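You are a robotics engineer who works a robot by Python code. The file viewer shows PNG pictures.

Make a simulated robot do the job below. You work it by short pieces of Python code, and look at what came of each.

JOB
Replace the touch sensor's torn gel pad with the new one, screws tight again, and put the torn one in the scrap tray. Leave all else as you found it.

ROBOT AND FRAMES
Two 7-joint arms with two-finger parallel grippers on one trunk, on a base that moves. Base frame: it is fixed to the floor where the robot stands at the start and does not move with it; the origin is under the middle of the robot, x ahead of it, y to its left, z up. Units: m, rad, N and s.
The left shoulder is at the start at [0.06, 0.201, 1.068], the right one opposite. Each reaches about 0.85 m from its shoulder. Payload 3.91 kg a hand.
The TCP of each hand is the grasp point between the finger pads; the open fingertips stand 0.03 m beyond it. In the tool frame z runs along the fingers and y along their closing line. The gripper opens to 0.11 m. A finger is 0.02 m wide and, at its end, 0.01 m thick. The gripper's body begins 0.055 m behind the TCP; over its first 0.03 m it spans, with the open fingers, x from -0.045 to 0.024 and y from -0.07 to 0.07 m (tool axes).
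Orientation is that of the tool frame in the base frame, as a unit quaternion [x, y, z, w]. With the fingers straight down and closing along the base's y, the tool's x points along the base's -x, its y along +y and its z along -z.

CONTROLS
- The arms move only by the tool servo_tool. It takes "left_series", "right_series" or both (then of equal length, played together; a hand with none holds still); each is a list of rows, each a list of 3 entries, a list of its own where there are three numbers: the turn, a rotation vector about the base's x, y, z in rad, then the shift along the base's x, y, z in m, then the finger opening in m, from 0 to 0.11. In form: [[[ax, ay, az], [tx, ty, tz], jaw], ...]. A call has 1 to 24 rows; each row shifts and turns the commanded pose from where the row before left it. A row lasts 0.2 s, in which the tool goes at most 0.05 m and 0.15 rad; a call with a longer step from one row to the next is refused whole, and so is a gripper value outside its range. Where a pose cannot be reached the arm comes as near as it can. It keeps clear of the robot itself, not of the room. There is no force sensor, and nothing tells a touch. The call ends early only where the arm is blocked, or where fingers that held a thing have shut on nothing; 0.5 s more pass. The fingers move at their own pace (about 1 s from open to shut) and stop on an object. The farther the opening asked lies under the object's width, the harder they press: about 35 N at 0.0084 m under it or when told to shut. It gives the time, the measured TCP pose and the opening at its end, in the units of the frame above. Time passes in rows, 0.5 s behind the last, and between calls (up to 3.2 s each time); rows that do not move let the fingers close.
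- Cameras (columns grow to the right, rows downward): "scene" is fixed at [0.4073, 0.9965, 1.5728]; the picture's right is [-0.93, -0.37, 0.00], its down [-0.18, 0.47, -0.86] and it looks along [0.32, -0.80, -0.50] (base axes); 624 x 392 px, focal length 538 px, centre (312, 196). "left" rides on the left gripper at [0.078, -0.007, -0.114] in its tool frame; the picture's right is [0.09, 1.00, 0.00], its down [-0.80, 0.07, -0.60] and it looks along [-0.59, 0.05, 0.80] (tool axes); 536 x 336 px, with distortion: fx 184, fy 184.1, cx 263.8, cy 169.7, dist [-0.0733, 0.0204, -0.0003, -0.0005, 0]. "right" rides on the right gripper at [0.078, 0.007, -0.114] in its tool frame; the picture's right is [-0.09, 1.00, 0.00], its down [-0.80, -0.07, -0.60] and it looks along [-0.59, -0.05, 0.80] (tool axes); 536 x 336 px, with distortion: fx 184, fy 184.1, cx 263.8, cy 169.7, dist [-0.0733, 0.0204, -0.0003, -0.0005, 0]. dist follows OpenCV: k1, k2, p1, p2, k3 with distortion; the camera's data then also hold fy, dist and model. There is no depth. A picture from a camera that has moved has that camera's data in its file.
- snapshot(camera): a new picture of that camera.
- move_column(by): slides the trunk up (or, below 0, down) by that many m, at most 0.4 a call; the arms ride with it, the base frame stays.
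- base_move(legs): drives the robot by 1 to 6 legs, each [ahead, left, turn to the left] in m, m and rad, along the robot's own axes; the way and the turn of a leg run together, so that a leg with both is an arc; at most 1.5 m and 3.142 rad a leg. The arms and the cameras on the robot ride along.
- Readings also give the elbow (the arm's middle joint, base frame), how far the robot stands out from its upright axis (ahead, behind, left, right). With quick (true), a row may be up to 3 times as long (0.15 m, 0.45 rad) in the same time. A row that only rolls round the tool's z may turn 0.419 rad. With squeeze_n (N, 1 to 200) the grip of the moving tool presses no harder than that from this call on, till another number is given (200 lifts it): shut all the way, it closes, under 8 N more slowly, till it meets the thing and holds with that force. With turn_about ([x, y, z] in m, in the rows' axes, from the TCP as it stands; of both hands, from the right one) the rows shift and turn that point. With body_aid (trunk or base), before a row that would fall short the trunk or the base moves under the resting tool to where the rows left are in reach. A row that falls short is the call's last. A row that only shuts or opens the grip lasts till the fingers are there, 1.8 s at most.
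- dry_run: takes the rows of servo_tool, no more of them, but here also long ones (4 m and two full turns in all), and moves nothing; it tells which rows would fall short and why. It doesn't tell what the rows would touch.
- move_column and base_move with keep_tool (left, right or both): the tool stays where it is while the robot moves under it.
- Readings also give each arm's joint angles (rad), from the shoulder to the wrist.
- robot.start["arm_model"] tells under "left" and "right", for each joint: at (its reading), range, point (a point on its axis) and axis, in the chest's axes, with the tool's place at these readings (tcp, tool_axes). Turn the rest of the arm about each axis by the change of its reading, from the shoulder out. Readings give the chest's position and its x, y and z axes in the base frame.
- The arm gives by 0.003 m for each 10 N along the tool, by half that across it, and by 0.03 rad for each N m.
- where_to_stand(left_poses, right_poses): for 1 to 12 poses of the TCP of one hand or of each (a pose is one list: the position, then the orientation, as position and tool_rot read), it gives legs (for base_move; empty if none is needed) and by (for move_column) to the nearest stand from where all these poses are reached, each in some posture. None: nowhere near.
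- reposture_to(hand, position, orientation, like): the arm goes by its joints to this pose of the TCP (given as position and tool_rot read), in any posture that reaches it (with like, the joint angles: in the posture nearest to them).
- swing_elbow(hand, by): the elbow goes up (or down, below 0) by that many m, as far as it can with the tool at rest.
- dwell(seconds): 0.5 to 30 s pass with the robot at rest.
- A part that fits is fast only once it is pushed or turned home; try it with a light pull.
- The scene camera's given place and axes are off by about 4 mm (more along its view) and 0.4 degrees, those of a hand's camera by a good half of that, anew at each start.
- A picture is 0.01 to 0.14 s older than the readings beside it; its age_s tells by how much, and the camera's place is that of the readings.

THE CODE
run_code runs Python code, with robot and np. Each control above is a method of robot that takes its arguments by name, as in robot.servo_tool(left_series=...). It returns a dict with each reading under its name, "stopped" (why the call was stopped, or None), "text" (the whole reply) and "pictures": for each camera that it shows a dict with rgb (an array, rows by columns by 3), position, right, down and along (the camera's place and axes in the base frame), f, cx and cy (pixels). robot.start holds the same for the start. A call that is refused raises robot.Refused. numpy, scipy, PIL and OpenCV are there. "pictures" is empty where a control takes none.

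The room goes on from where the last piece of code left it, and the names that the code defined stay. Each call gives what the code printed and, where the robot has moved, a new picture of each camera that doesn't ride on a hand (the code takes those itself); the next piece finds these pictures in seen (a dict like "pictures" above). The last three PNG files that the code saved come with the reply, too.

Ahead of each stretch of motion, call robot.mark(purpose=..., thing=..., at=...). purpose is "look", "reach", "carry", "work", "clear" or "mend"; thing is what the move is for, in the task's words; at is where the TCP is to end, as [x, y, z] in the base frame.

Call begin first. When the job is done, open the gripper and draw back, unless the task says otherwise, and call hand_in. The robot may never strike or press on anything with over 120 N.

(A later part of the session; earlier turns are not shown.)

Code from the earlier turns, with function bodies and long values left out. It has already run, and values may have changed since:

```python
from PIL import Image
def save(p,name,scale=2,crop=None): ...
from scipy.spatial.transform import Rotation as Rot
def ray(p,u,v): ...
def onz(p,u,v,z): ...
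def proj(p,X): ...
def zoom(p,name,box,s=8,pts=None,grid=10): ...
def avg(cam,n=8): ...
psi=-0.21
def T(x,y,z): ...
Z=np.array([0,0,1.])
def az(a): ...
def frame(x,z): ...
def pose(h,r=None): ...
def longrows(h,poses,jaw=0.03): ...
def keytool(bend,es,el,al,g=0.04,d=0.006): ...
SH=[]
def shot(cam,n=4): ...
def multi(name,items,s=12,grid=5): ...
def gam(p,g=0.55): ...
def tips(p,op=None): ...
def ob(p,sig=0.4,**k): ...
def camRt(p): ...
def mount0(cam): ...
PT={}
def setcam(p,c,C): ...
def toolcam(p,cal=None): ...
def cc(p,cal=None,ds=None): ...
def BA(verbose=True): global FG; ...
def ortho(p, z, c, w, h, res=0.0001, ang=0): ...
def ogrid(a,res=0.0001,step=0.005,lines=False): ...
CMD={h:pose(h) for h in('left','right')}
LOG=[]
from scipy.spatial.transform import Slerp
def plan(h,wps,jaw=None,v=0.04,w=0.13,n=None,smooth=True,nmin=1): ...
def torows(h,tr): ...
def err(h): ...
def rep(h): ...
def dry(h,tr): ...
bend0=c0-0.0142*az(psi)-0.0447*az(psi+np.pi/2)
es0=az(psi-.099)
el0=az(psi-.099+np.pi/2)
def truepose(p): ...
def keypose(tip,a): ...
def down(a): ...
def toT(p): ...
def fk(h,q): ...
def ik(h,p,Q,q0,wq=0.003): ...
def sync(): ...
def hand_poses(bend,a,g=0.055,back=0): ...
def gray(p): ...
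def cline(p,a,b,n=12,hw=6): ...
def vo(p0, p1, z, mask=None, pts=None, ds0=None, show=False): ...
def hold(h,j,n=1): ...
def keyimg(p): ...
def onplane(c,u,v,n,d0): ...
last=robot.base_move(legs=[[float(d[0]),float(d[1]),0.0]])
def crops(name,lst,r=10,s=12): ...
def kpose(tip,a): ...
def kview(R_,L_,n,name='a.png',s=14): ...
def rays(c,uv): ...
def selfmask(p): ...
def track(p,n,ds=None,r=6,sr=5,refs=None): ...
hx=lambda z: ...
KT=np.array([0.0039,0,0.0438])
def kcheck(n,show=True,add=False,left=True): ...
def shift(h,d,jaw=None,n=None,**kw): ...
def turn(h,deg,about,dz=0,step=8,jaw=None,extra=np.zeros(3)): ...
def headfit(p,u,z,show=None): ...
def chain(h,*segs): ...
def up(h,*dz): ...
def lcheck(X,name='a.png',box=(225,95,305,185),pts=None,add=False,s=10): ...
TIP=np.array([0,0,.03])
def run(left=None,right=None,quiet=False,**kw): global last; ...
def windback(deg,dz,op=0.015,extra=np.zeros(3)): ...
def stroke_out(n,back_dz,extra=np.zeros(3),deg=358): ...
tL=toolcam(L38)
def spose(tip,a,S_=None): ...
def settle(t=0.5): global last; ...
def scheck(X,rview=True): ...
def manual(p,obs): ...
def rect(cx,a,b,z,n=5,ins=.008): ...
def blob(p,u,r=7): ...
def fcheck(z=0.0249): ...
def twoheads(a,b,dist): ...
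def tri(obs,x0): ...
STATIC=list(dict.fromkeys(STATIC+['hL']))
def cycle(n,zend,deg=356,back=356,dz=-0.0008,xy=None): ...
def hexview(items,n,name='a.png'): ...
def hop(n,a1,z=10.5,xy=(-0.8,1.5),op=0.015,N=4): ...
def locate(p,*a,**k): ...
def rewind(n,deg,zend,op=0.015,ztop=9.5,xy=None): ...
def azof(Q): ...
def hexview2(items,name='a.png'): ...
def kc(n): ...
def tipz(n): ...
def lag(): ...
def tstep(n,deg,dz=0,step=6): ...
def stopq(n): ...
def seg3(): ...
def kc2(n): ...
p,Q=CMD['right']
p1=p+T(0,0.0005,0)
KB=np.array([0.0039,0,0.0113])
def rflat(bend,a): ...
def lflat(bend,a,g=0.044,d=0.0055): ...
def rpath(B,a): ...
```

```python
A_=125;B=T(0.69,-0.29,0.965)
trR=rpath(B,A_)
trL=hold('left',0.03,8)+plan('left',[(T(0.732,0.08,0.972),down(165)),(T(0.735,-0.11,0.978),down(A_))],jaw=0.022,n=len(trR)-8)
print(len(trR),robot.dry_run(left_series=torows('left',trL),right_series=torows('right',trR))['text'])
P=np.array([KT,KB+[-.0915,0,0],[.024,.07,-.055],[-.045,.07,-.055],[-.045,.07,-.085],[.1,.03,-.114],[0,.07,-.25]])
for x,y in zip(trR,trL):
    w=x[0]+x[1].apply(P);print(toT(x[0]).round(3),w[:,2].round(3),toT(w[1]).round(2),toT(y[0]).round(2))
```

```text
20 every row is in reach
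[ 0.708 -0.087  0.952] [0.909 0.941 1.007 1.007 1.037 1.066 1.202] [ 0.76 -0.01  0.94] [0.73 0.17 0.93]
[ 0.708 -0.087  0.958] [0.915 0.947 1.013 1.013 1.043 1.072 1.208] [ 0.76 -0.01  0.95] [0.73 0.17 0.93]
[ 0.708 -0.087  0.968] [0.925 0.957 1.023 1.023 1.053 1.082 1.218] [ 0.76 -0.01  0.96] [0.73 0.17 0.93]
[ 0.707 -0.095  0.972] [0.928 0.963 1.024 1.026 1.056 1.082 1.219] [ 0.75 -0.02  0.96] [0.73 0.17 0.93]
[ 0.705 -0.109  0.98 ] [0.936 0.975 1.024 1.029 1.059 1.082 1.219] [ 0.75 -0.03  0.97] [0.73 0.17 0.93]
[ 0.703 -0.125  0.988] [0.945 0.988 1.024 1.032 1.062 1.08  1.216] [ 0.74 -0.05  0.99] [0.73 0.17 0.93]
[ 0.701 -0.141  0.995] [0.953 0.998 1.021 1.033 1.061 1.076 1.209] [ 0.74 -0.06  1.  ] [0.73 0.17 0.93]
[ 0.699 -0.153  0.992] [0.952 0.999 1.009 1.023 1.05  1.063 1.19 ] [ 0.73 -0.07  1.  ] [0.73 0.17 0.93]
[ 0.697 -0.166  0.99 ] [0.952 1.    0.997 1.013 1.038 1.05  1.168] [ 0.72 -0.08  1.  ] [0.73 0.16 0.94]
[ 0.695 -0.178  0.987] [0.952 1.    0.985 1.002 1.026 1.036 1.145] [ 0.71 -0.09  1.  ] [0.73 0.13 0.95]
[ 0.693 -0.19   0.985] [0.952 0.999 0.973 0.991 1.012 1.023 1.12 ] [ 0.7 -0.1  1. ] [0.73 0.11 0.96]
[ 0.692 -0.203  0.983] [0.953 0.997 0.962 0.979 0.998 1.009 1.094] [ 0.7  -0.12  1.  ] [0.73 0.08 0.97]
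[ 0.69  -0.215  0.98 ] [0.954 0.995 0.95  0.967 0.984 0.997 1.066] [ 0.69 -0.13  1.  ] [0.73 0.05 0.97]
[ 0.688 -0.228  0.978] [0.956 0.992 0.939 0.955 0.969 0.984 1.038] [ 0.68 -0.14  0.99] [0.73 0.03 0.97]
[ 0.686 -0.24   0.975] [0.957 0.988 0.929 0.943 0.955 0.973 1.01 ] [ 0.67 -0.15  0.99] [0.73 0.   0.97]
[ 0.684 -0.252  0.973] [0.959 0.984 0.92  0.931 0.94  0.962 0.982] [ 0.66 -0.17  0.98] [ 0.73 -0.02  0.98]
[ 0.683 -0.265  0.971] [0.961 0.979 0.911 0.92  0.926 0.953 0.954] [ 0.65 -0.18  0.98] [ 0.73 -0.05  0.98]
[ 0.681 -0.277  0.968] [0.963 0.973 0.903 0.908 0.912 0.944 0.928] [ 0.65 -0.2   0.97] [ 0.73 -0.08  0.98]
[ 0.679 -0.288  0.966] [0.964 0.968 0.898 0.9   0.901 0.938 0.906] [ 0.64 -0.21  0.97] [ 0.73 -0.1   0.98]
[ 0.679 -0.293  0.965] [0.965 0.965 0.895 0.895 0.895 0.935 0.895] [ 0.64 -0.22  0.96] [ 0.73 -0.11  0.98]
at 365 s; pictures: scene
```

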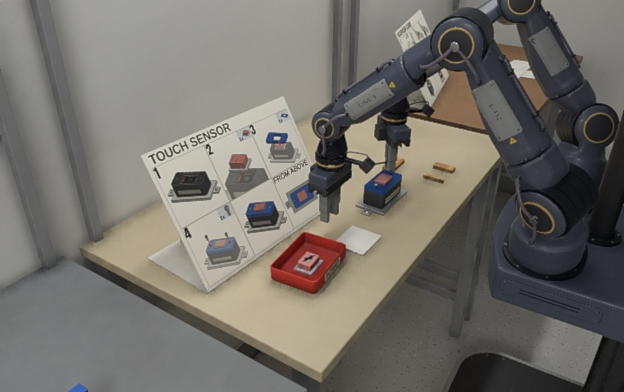

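```python
robot.mark(purpose='carry',thing='hex key, back toward its rests (held flat for the left hand)',at=list(map(float,trR[-1][0])))
run(left=trL,right=trR)
L_=shot('left',14);locate(L_)
for n in('sL','sR'):
    h=headfit(L_,proj(cc(L_),PT[n])[0],PT[n][2]);print(n,(toT(h[0]-PT[n])*1000).round(2),h[1],'corner az',round(h[3]-30,1),round(h[4],1))
hexview2([(L_,'sL'),(L_,'sR')]);save(L_,'b.png',2);print(last['right_elbow'])
```

```text
left t 371.1 [ 0.6958 -0.2616  0.9754] err mm [-0.1 -0.8 -2.6] mrad [-1.1 -1.7 -2.2] open 0.0216 q [-0.67, 0.902, -0.232, 1.33, -0.14, 1.098, -0.421]
right t 371.1 [ 0.599  -0.4309  0.9674] err mm [-3.5 -2.6  2.4] mrad [-2.  -0.4 -0.2] open 0.0042 q [1.714, 1.593, 1.351, 2.33, -2.882, 0.101, -0.716]
230 left n 6 med 0.33 ds [-0.5  0.3  1.1  0.   0.1 -4.9] bad ['r2NL']
sL [0.57 0.54 0.  ] [323.3423   9.7579] corner az -2.7 1.6
sR [ 0.01 -0.02  0.  ] [252.9534  97.0917] corner az 12.9 1.4
[0.1341, -0.6513, 0.9473]
at 371 s; pictures: scene, a.png, b.png
```

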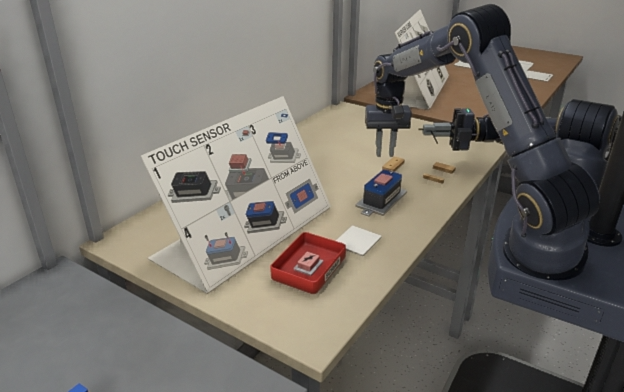

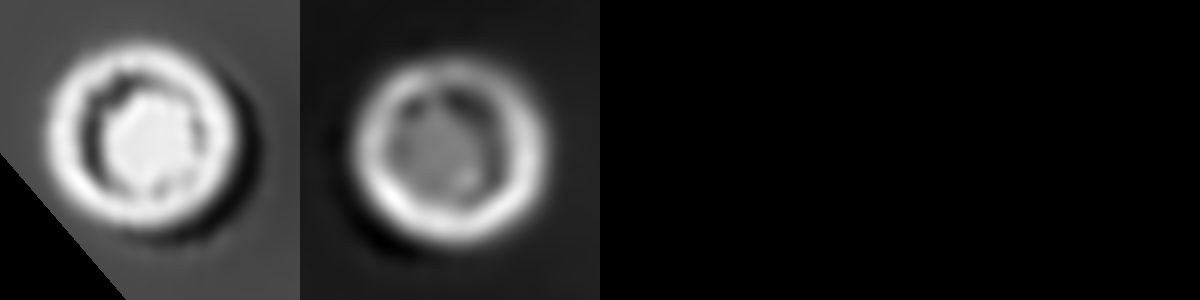

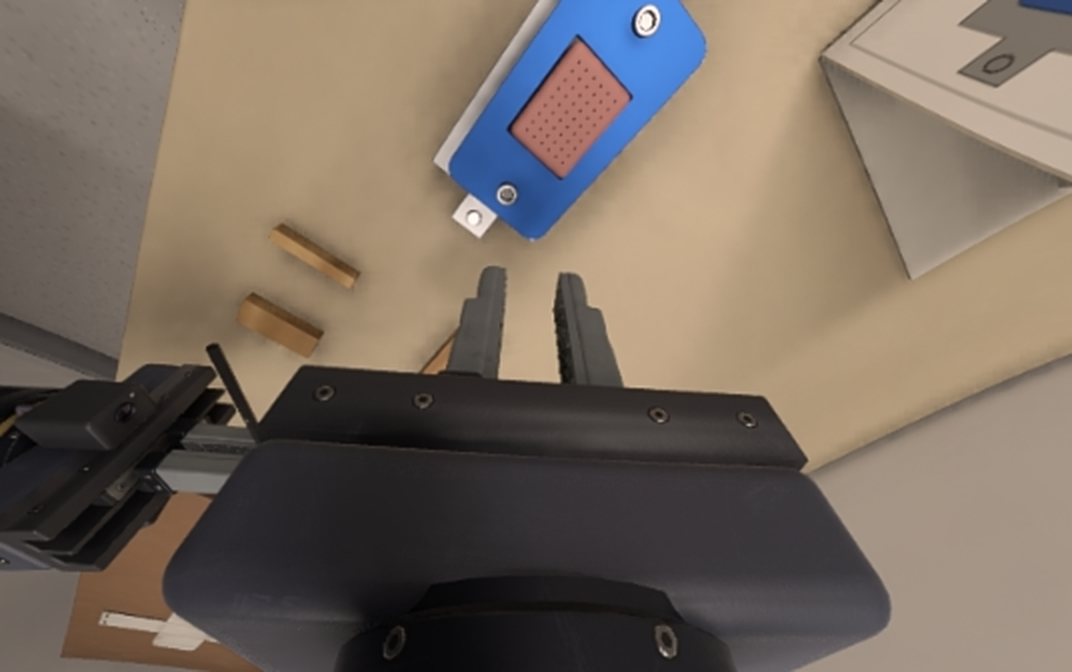

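```python
tRp,QRp=pose('right');Bm=tRp+QRp.apply(KB);Em=tRp+QRp.apply(KB+[-.0915,0,0])
print(proj(cc(L_),np.array([Em,Bm])),toT(Bm),toT(Em))
pg,Qg=lflat(Bm,A_);pre=pg+0.018*Z;p=CMD['left'][0]
w=p+(pre-p)*0.55+T(0.008,-0.005,0);w[2]=pre[2]+0.006
trL=plan('left',[(w,Qg),(pre,Qg)],jaw=0.022,v=0.03)
dry('left',trL+[(pg,Qg,0.022)])
robot.mark(purpose='reach',thing='hex key (long arm, from the right hand)',at=list(map(float,pg)))
run(left=trL+[trL[-1]])
L_=shot('left',8);R_=shot('right',8);save(L_,'a.png',2);save(R_,'b.png',2)
```

```text
[[105.2436 174.7119]
 [138.212  233.9966]] [ 0.6872 -0.2933  0.9674] [ 0.6347 -0.2183  0.9672]
every row is in reach
left t 373.0 [ 0.5951 -0.3886  1.0103] err mm [1.3 1.  0.4] mrad [ 1.7 -1.1  0.6] open 0.0216 q [-0.93, 1.009, -0.171, 1.157, -0.099, 1.241, -0.14]
at 373 s; pictures: scene, a.png, b.png
```

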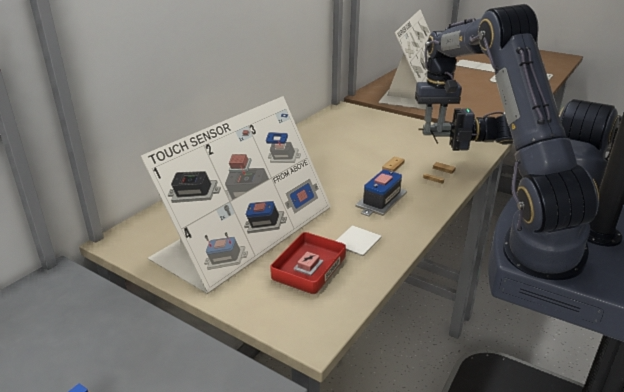

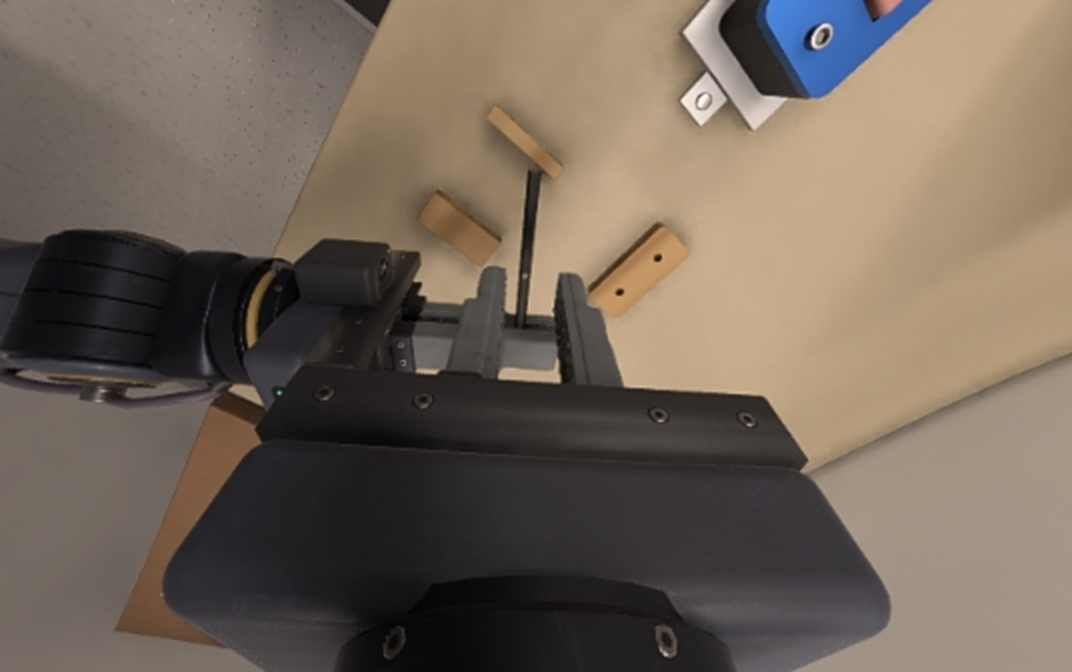

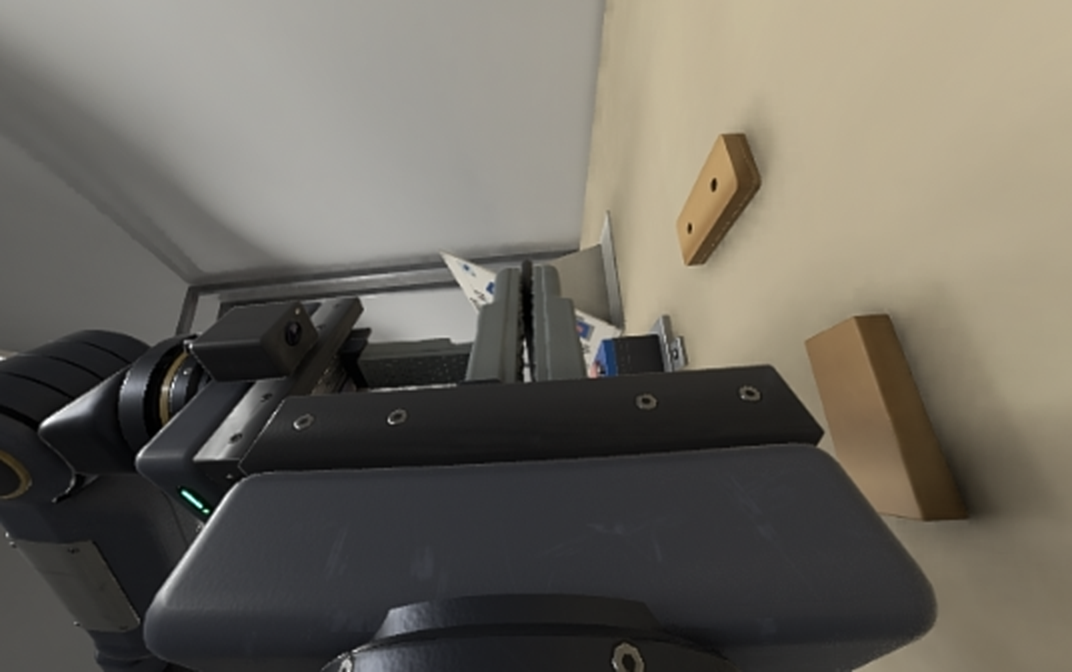

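```python
tl,Ql=locate(L_)
E,e=tri([(cc(SH[230]),(106.3,173.3)),(cc(L_),(267.2,86.5))],Em);print(e,'end in left tool',Ql.inv().apply(E-tl)*1000,'pred',Ql.inv().apply(Em-tl)*1000)
zk=Ql.inv().apply(E-tl)[2]
I=L_['rgb'].astype(float).mean(2)
for v in (95,105,115,125,135,145,152):
    row=I[v,254:276];bg=np.median(np.r_[row[:3],row[-3:]]);wgt=np.clip((bg-row)/(bg-row.min())*1.6,0,1);u=254+(wgt*np.arange(22)).sum()/wgt.sum()
    print(v,round(u,2),round(wgt.sum(),1),(onz(tL,u,v,zk)*1000).round(1))
zoom(gam(L_,.7),'a.png',(230,75,300,190),8,proj(tL,np.array([[x,0,zk] for x in (-.03,0,.0475)])),grid=10)
```

```text
231 left n 6 med 0.07 ds [ 1.5 -0.3 -0.3 -0.5 -0.4  1.5] bad []
[ 0.7025  1.21   -0.5752 -1.1142] end in left tool [46.8939 -2.7991 44.4459] pred [47.9868 -2.81   42.7553]
95 265.94 7.0 [39.2 -2.6 44.4]
105 263.97 7.5 [30.6 -3.5 44.4]
115 262.94 7.2 [21.5 -3.7 44.4]
125 262.26 7.2 [12.  -3.5 44.4]
135 261.73 6.9 [ 1.8 -3.1 44.4]
145 261.01 6.4 [-9.1 -2.9 44.4]
152 260.41 6.3 [-17.2  -2.9  44.4]
at 373 s; pictures: a.png
```

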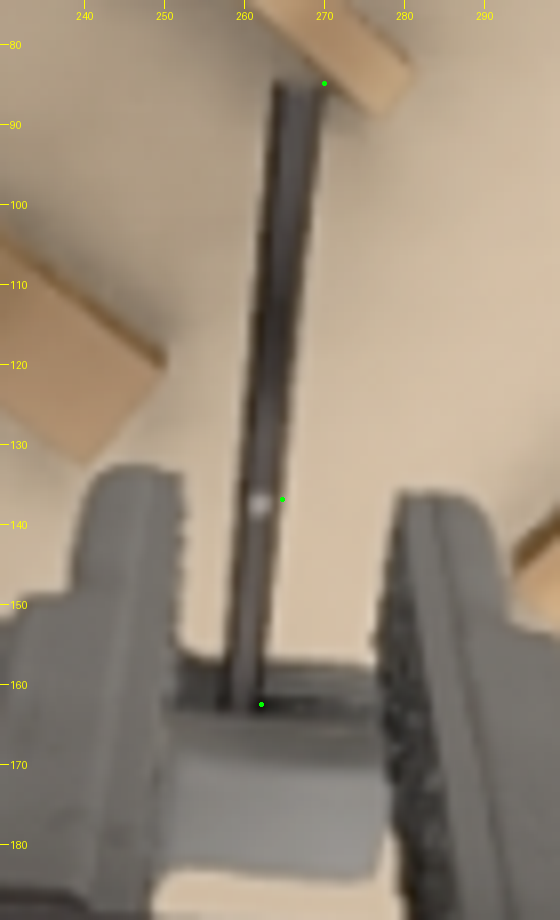

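```python
p,Q=CMD['left'];p1=p+Q.apply([0,-0.0024,0.0185])
run(left=plan('left',[(p1,Q)],jaw=0.016,n=4))
L_=shot('left',8);R_=shot('right',8)
def keyoff(L_):
    tl,Ql=pose('left');tr_,Qr=pose('right');zk=Ql.inv().apply(tr_+Qr.apply(KB+[-.044,0,0])-tl)[2]+0.0008;print('zk',zk)
    I=L_['rgb'].astype(float).mean(2)
    for v in (110,120,130,140,150):
        row=I[v,258:274];bg=row.max();wgt=np.clip(((bg-row)/(bg-row.min())-.3)*2.2,0,1);u=258+(wgt*np.arange(16)).sum()/wgt.sum()
        print(v,round(u,2),round(wgt.sum(),1),(onz(tL,u,v,zk)*1000).round(1))
    zoom(gam(L_,.7),'a.png',(230,75,300,190),8,proj(tL,np.array([[x,0,zk] for x in (-.03,-.01,0,.01,.0475)])),grid=10)
keyoff(L_);save(R_,'b.png',2)
```

```text
left t 374.1 [ 0.5923 -0.3914  0.9903] err mm [ 0.8 -0.9 -1.1] mrad [ 2.8  0.6 -1.1] open 0.0157 q [-0.93, 1.031, -0.169, 1.185, -0.099, 1.194, -0.131]
zk 0.023886975393598058
110 270.5 6.0 [33.4  1.3 23.9]
120 269.68 6.4 [25.3  1.5 23.9]
130 268.57 6.6 [16.7  1.5 23.9]
140 267.54 6.1 [ 7.5  1.6 23.9]
150 266.5 6.0 [-2.3  1.7 23.9]
at 374 s; pictures: scene, a.png, b.png
```

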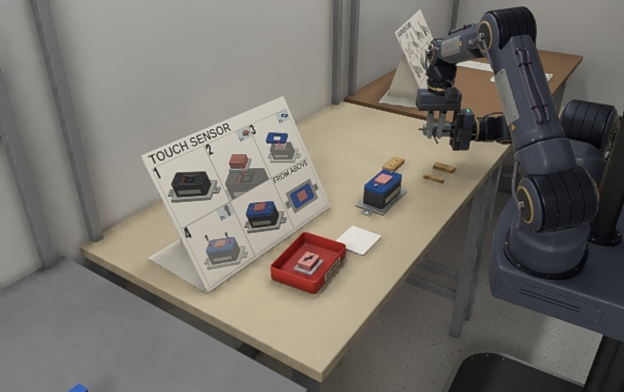

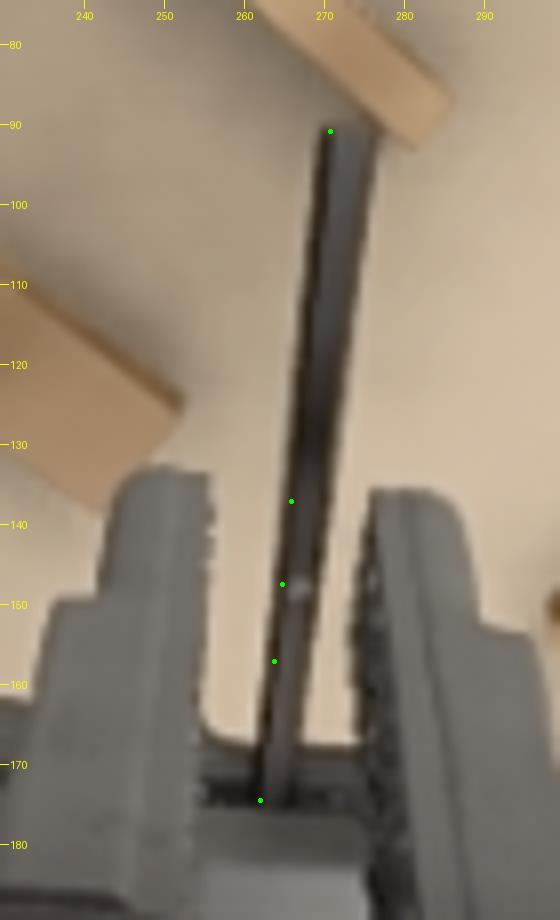

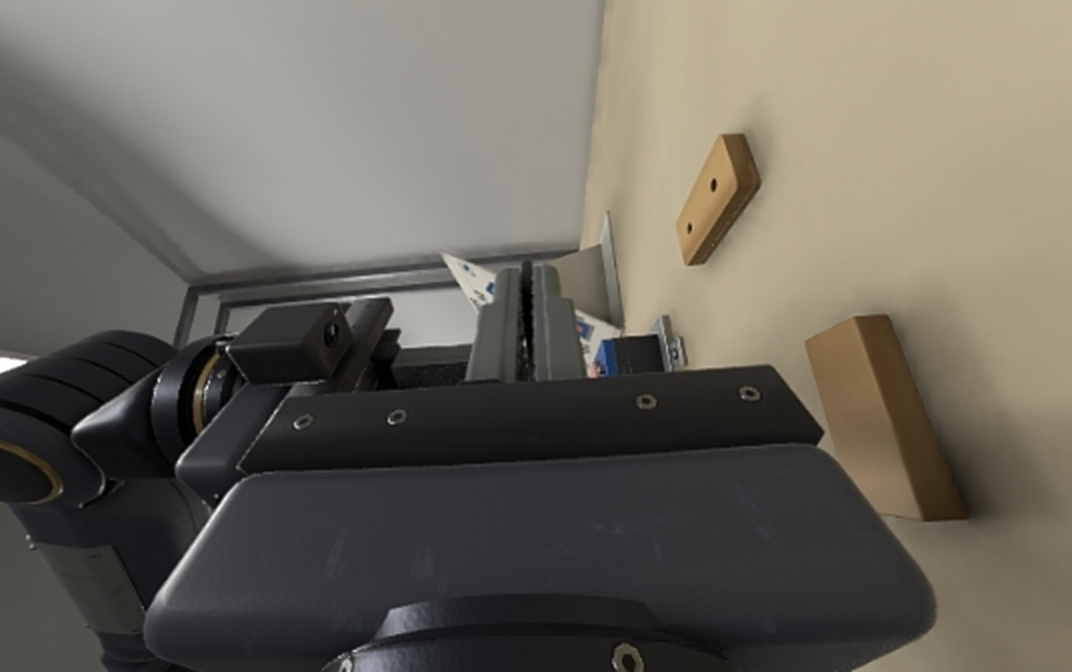

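```python
p,Q=CMD['left'];p1=p+Q.apply([0,0.0009,0])
run(left=[(p1,Q,0.0),(p1,Q,0.0),(p1,Q,0.0)],squeeze_n=7.9)
L_=shot('left',8);keyoff(L_);print(last['right_opening'])
```

```text
left t 375.7 [ 0.5938 -0.3894  0.9896] err mm [ 1.4  0.8 -1.8] mrad [ 1.7 -1.1  0.6] open 0.0053 q [-0.929, 1.03, -0.169, 1.187, -0.101, 1.192, -0.133]
zk 0.0234829481781117
110 268.46 6.8 [33.4 -0.3 23.5]
120 267.67 6.6 [25.4 -0.1 23.5]
130 266.53 6.1 [16.8 -0.2 23.5]
140 266.0 6.7 [ 7.6  0.3 23.5]
150 266.56 8.0 [-2.1  1.7 23.5]
0.0042
at 376 s; pictures: scene, a.png
```

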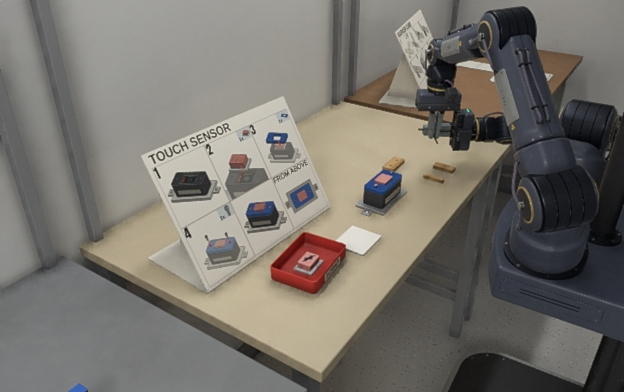

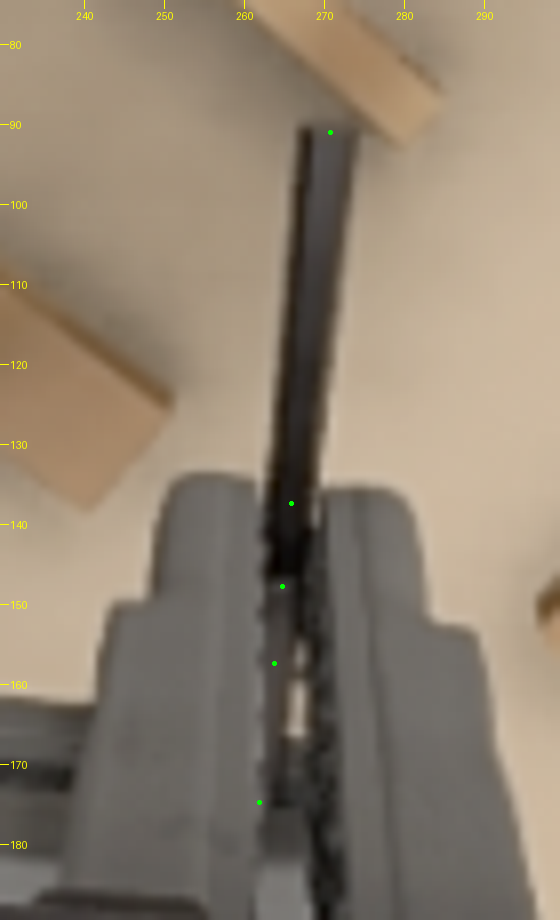

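```python
tl,Ql=pose('left');tr_,Qr=pose('right');BL=Ql.inv().apply(tr_+Qr.apply(KB)-tl);print(BL)
p,Q=CMD['right']
trR=chain('right',lambda:hold('right',0.04),lambda:plan('right',[(p+T(-0.005,-0.045,0),Q),(p+T(-0.02,-0.17,0.03),Q)],v=0.03))
dry('right',trR)
robot.mark(purpose='clear',thing='hex key (right hand lets go)',at=list(map(float,trR[-1][0])))
run(right=trR)
print(last['left_opening'])
L_=shot('left',8);R_=shot('right',8);save(L_,'a.png',2);save(R_,'b.png',2)
```

```text
[-0.0442  0.      0.0225]
every row is in reach
right t 378.6 [ 0.5464 -0.5924  0.9942] err mm [-1.1 -2.  -0.8] mrad [ 0.  -0.   1.8] open 0.0404 q [1.925, 1.018, 1.258, 2.014, -2.398, -0.67, -0.841]
0.0052
at 379 s; pictures: scene, a.png, b.png
```

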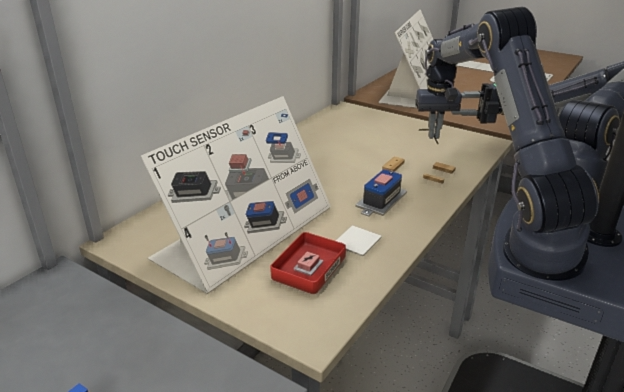

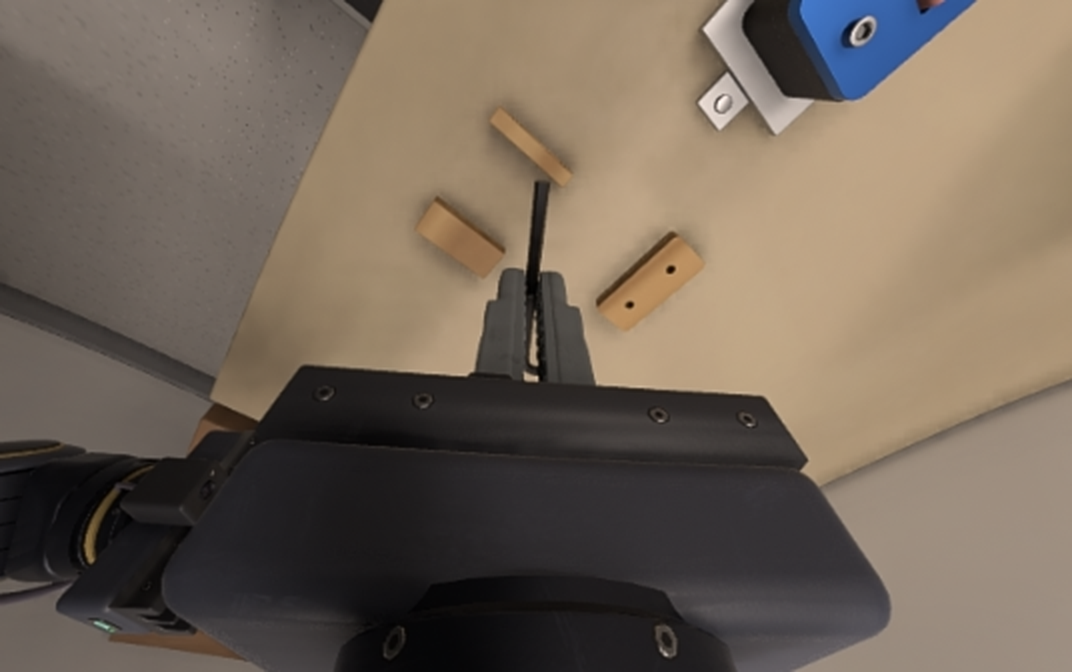

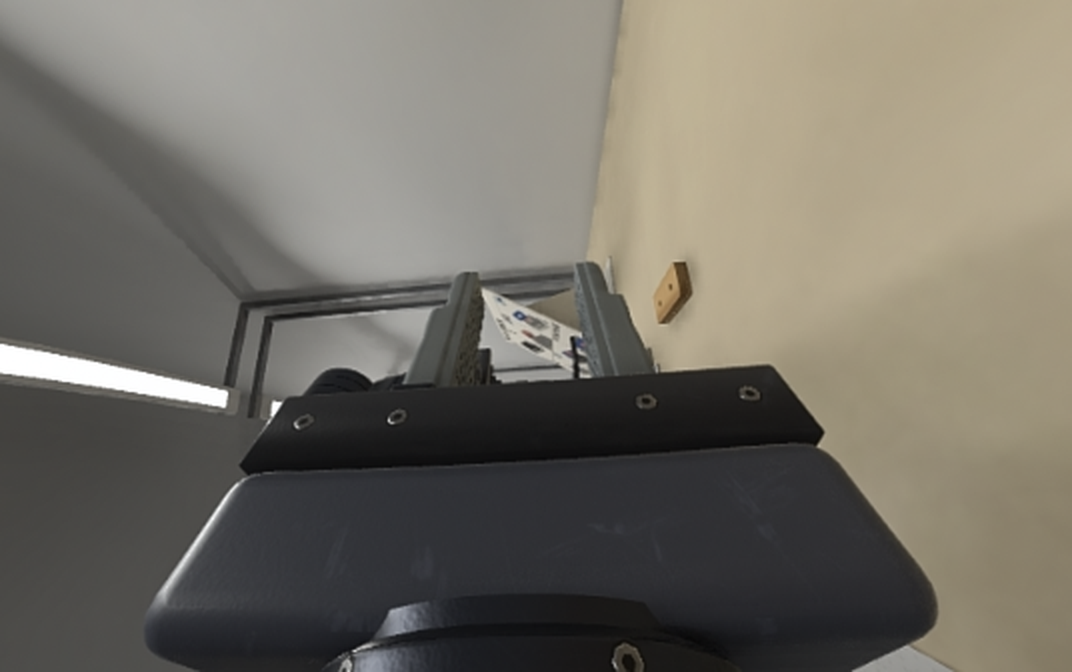

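```python
BL=np.array([-0.0442,0,0.0233]);Qf=down(84.3);Bf=T(0.6186,-0.3035,0.8625)
pf=Bf-Qf.apply(BL);pre=pf+T(0.001,0.001,0.009)
trL=plan('left',[(pre+T(0.005,-0.001,0.02),down(90)),(pre,Qf)],v=0.02,w=0.09)
dry('left',trL+[(pf,Qf,0)])
robot.mark(purpose='carry',thing='hex key, onto its rests',at=list(map(float,pf)))
run(left=trL+[trL[-1]])
def kl():
    L_=shot('left',8);t,Q=locate(L_);print('bend err',(toT(t+Q.apply(BL)-Bf)*1000).round(1),'end',toT(t+Q.apply(BL+[.0915,0,0])),'tips',toT(t+Q.apply(TIP)))
    zoom(gam(L_,.7),'a.png',(205,65,335,195),7,proj(tL,np.array([BL,BL+[.0915,0,0]])),grid=10);return L_,t,Q
x=kl();print({n:toT(PT[n]).round(4) for n in STATIC if n[0]=='r'})
```

```text
every row is in reach
left t 381.2 [ 0.5573 -0.3833  0.8939] err mm [ 0.9 -0.4 -0.9] mrad [-7.2 -0.3 -1.5] open 0.0052 q [-0.864, 1.108, -0.033, 1.398, -0.251, 0.911, -0.689]
238 left n 3 med 0.11 ds [ 1.3  1.6 -0.  -0.5 -1.  -5.8] bad []
bend err [2.6 2.5 8.4] end [ 0.631  -0.21    0.8703] tips [ 0.626  -0.2571  0.8639]
{'r2NR': array([ 0.6059, -0.2295,  0.8601]), 'r2NL': array([ 0.6057, -0.2201,  0.86  ]), 'r2FL': array([ 0.6649, -0.2201,  0.8601]), 'r1NR': array([ 0.6055, -0.3151,  0.86  ]), 'r1NL': array([ 0.6055, -0.2897,  0.8601]), 'r1FL': array([ 0.6647, -0.2897,  0.8602])}
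at 381 s; pictures: scene, a.png
```

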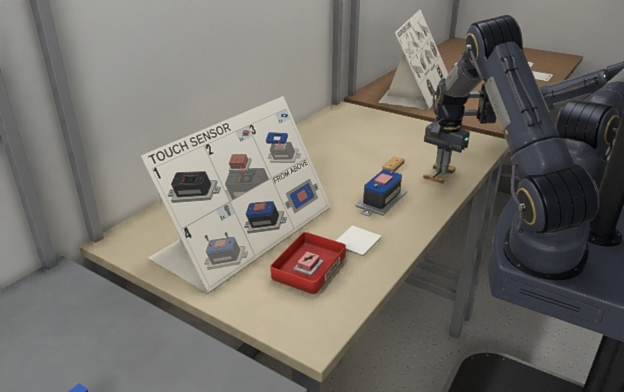

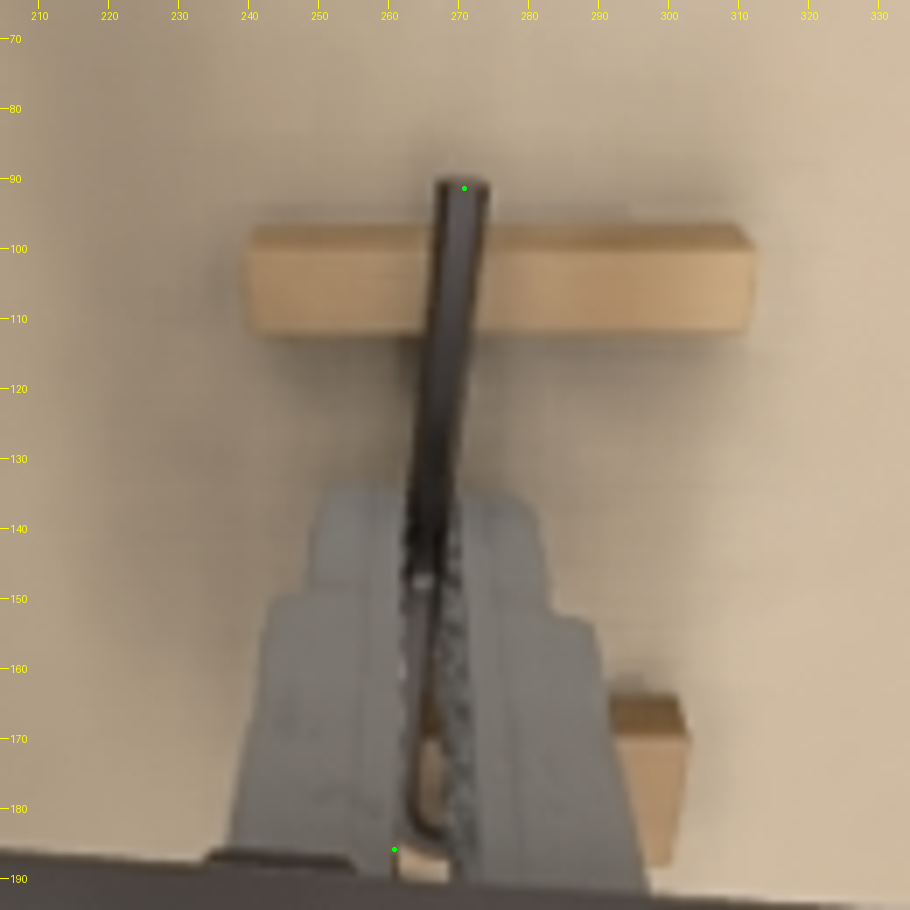

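```python
shift('left',[-1.5,-1.3,-7.8],n=3)
x=kl()
```

```text
left t 382.0 [ 0.5544 -0.3842  0.8895] err mm [-0.3 -0.3  2.5] mrad [-6.  -1.9 -1.5] open 0.0052 q [-0.869, 1.117, -0.033, 1.401, -0.251, 0.897, -0.681]
239 left n 3 med 0.11 ds [ 1.9  0.8 -0.6 -0.5 -0.2 -3.3] bad []
bend err [0.9 0.4 3.4] end [ 0.629  -0.2121  0.8653] tips [ 0.6241 -0.2592  0.8589]
at 382 s; pictures: scene, a.png
```

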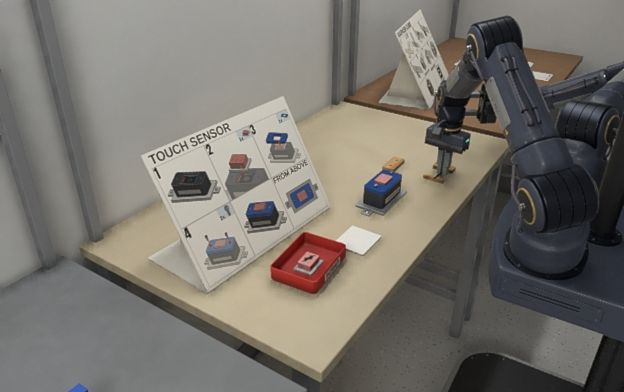

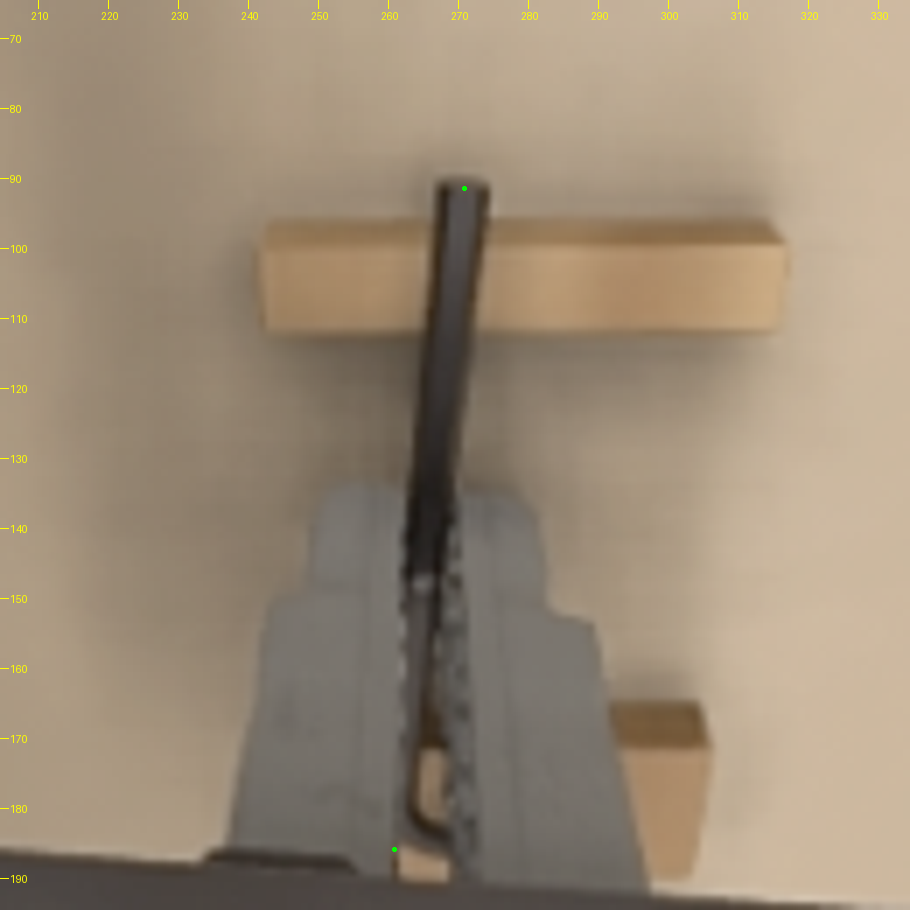

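```python
p,Q=CMD['left'];p1=p-0.0015*Z
run(left=[(p1,Q,0),(p1,Q,0),(p1,Q,0.025)])
x=kl()
```

```text
left t 383.1 [ 0.5547 -0.3837  0.8836] err mm [ 0.   0.2 -1.9] mrad [ 3.2  2.4 -1.5] open 0.0246 q [-0.867, 1.129, -0.035, 1.396, -0.253, 0.899, -0.681]
240 left n 3 med 0.1 ds [ 1.8  0.5 -0.1 -0.6 -0.2 -2.2] bad []
bend err [ 0.9  0.8 -2.4] end [ 0.6289 -0.2117  0.8602] tips [ 0.624  -0.2587  0.8535]
at 383 s; pictures: scene, a.png
```

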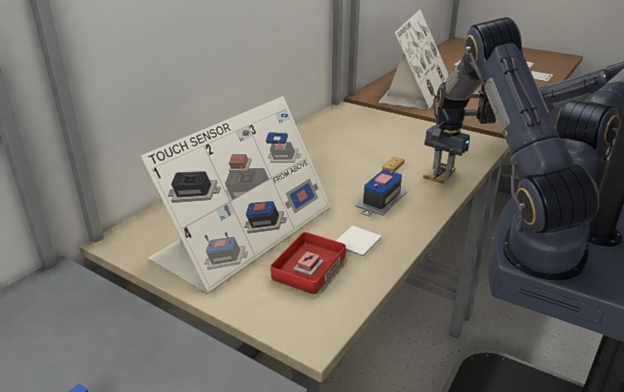

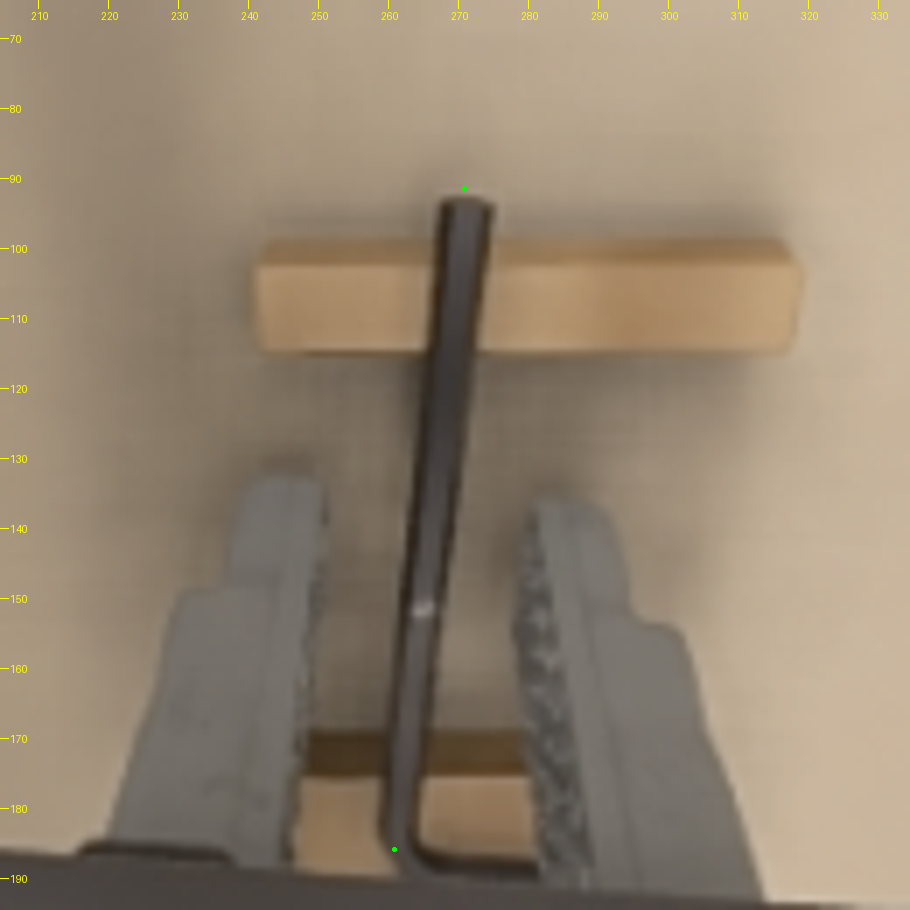

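```python
p,Q=CMD['left'];pe=T(0.63,-0.18,1.07)
trL=plan('left',[(p+0.04*Z,Q),(pe,Q)],v=0.035)
dry('left',trL)
robot.mark(purpose='clear',thing='hex key and touch sensor',at=list(map(float,pe)))
run(left=trL)
L_=shot('left',10);save(L_,'a.png',2)
S_=shot('scene',8)
S0=robot.start['pictures']['scene']['rgb']
Image.fromarray(np.vstack([np.asarray(S0)[60:310,120:560],np.clip(S_['rgb'],0,255).astype(np.uint8)[60:310,120:560]])).resize((1100,1250),Image.LANCZOS).save('b.png')
```

```text
every row is in reach
left t 385.2 [ 0.5795 -0.3081  1.0696] err mm [ 0.9 -0.7 -0.4] mrad [-1.2  1.6 -1.5] open 0.0246 q [-0.815, 0.714, -0.003, 1.412, -0.244, 1.283, -0.801]
at 385 s; pictures: scene, a.png, b.png
```

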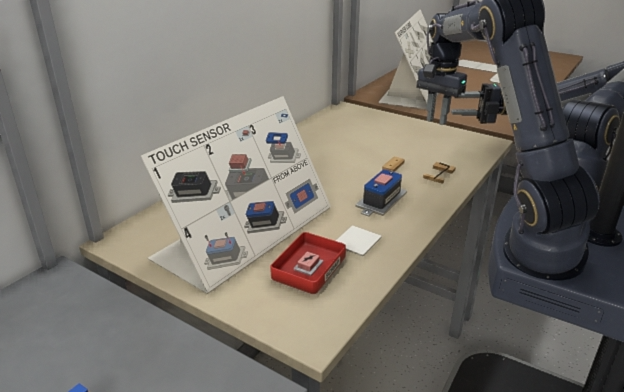

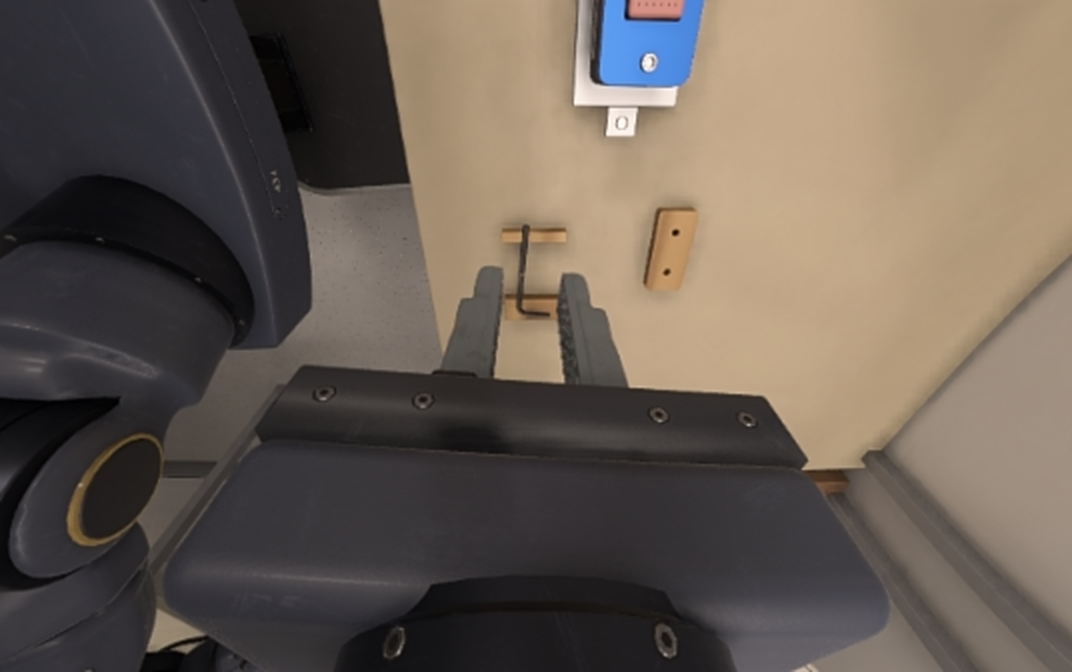

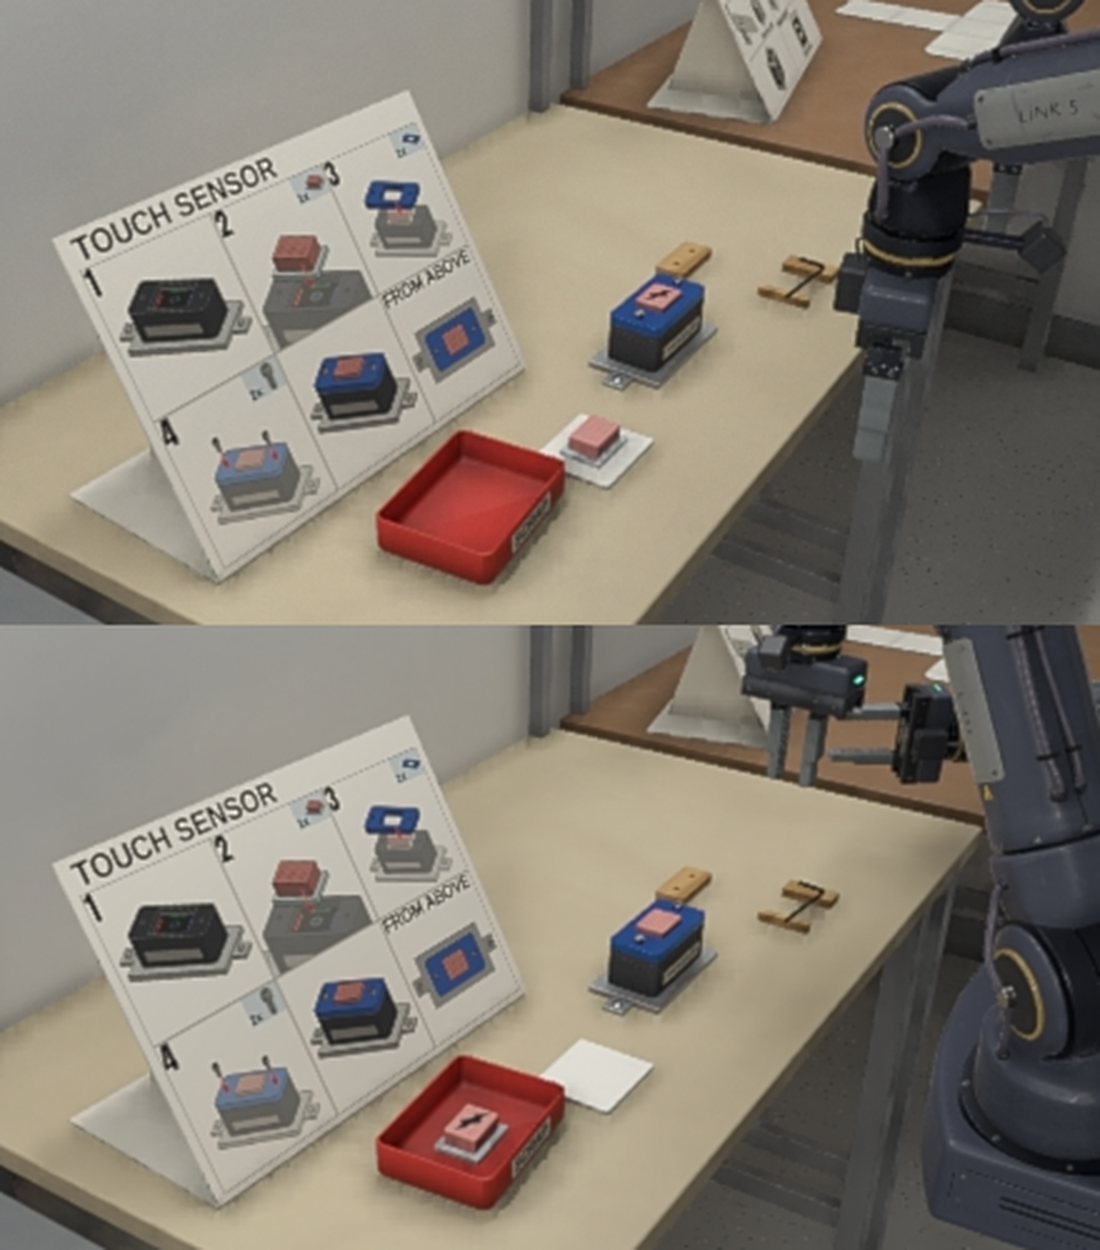

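Request:
hand_in()

```text
Handed in.
```

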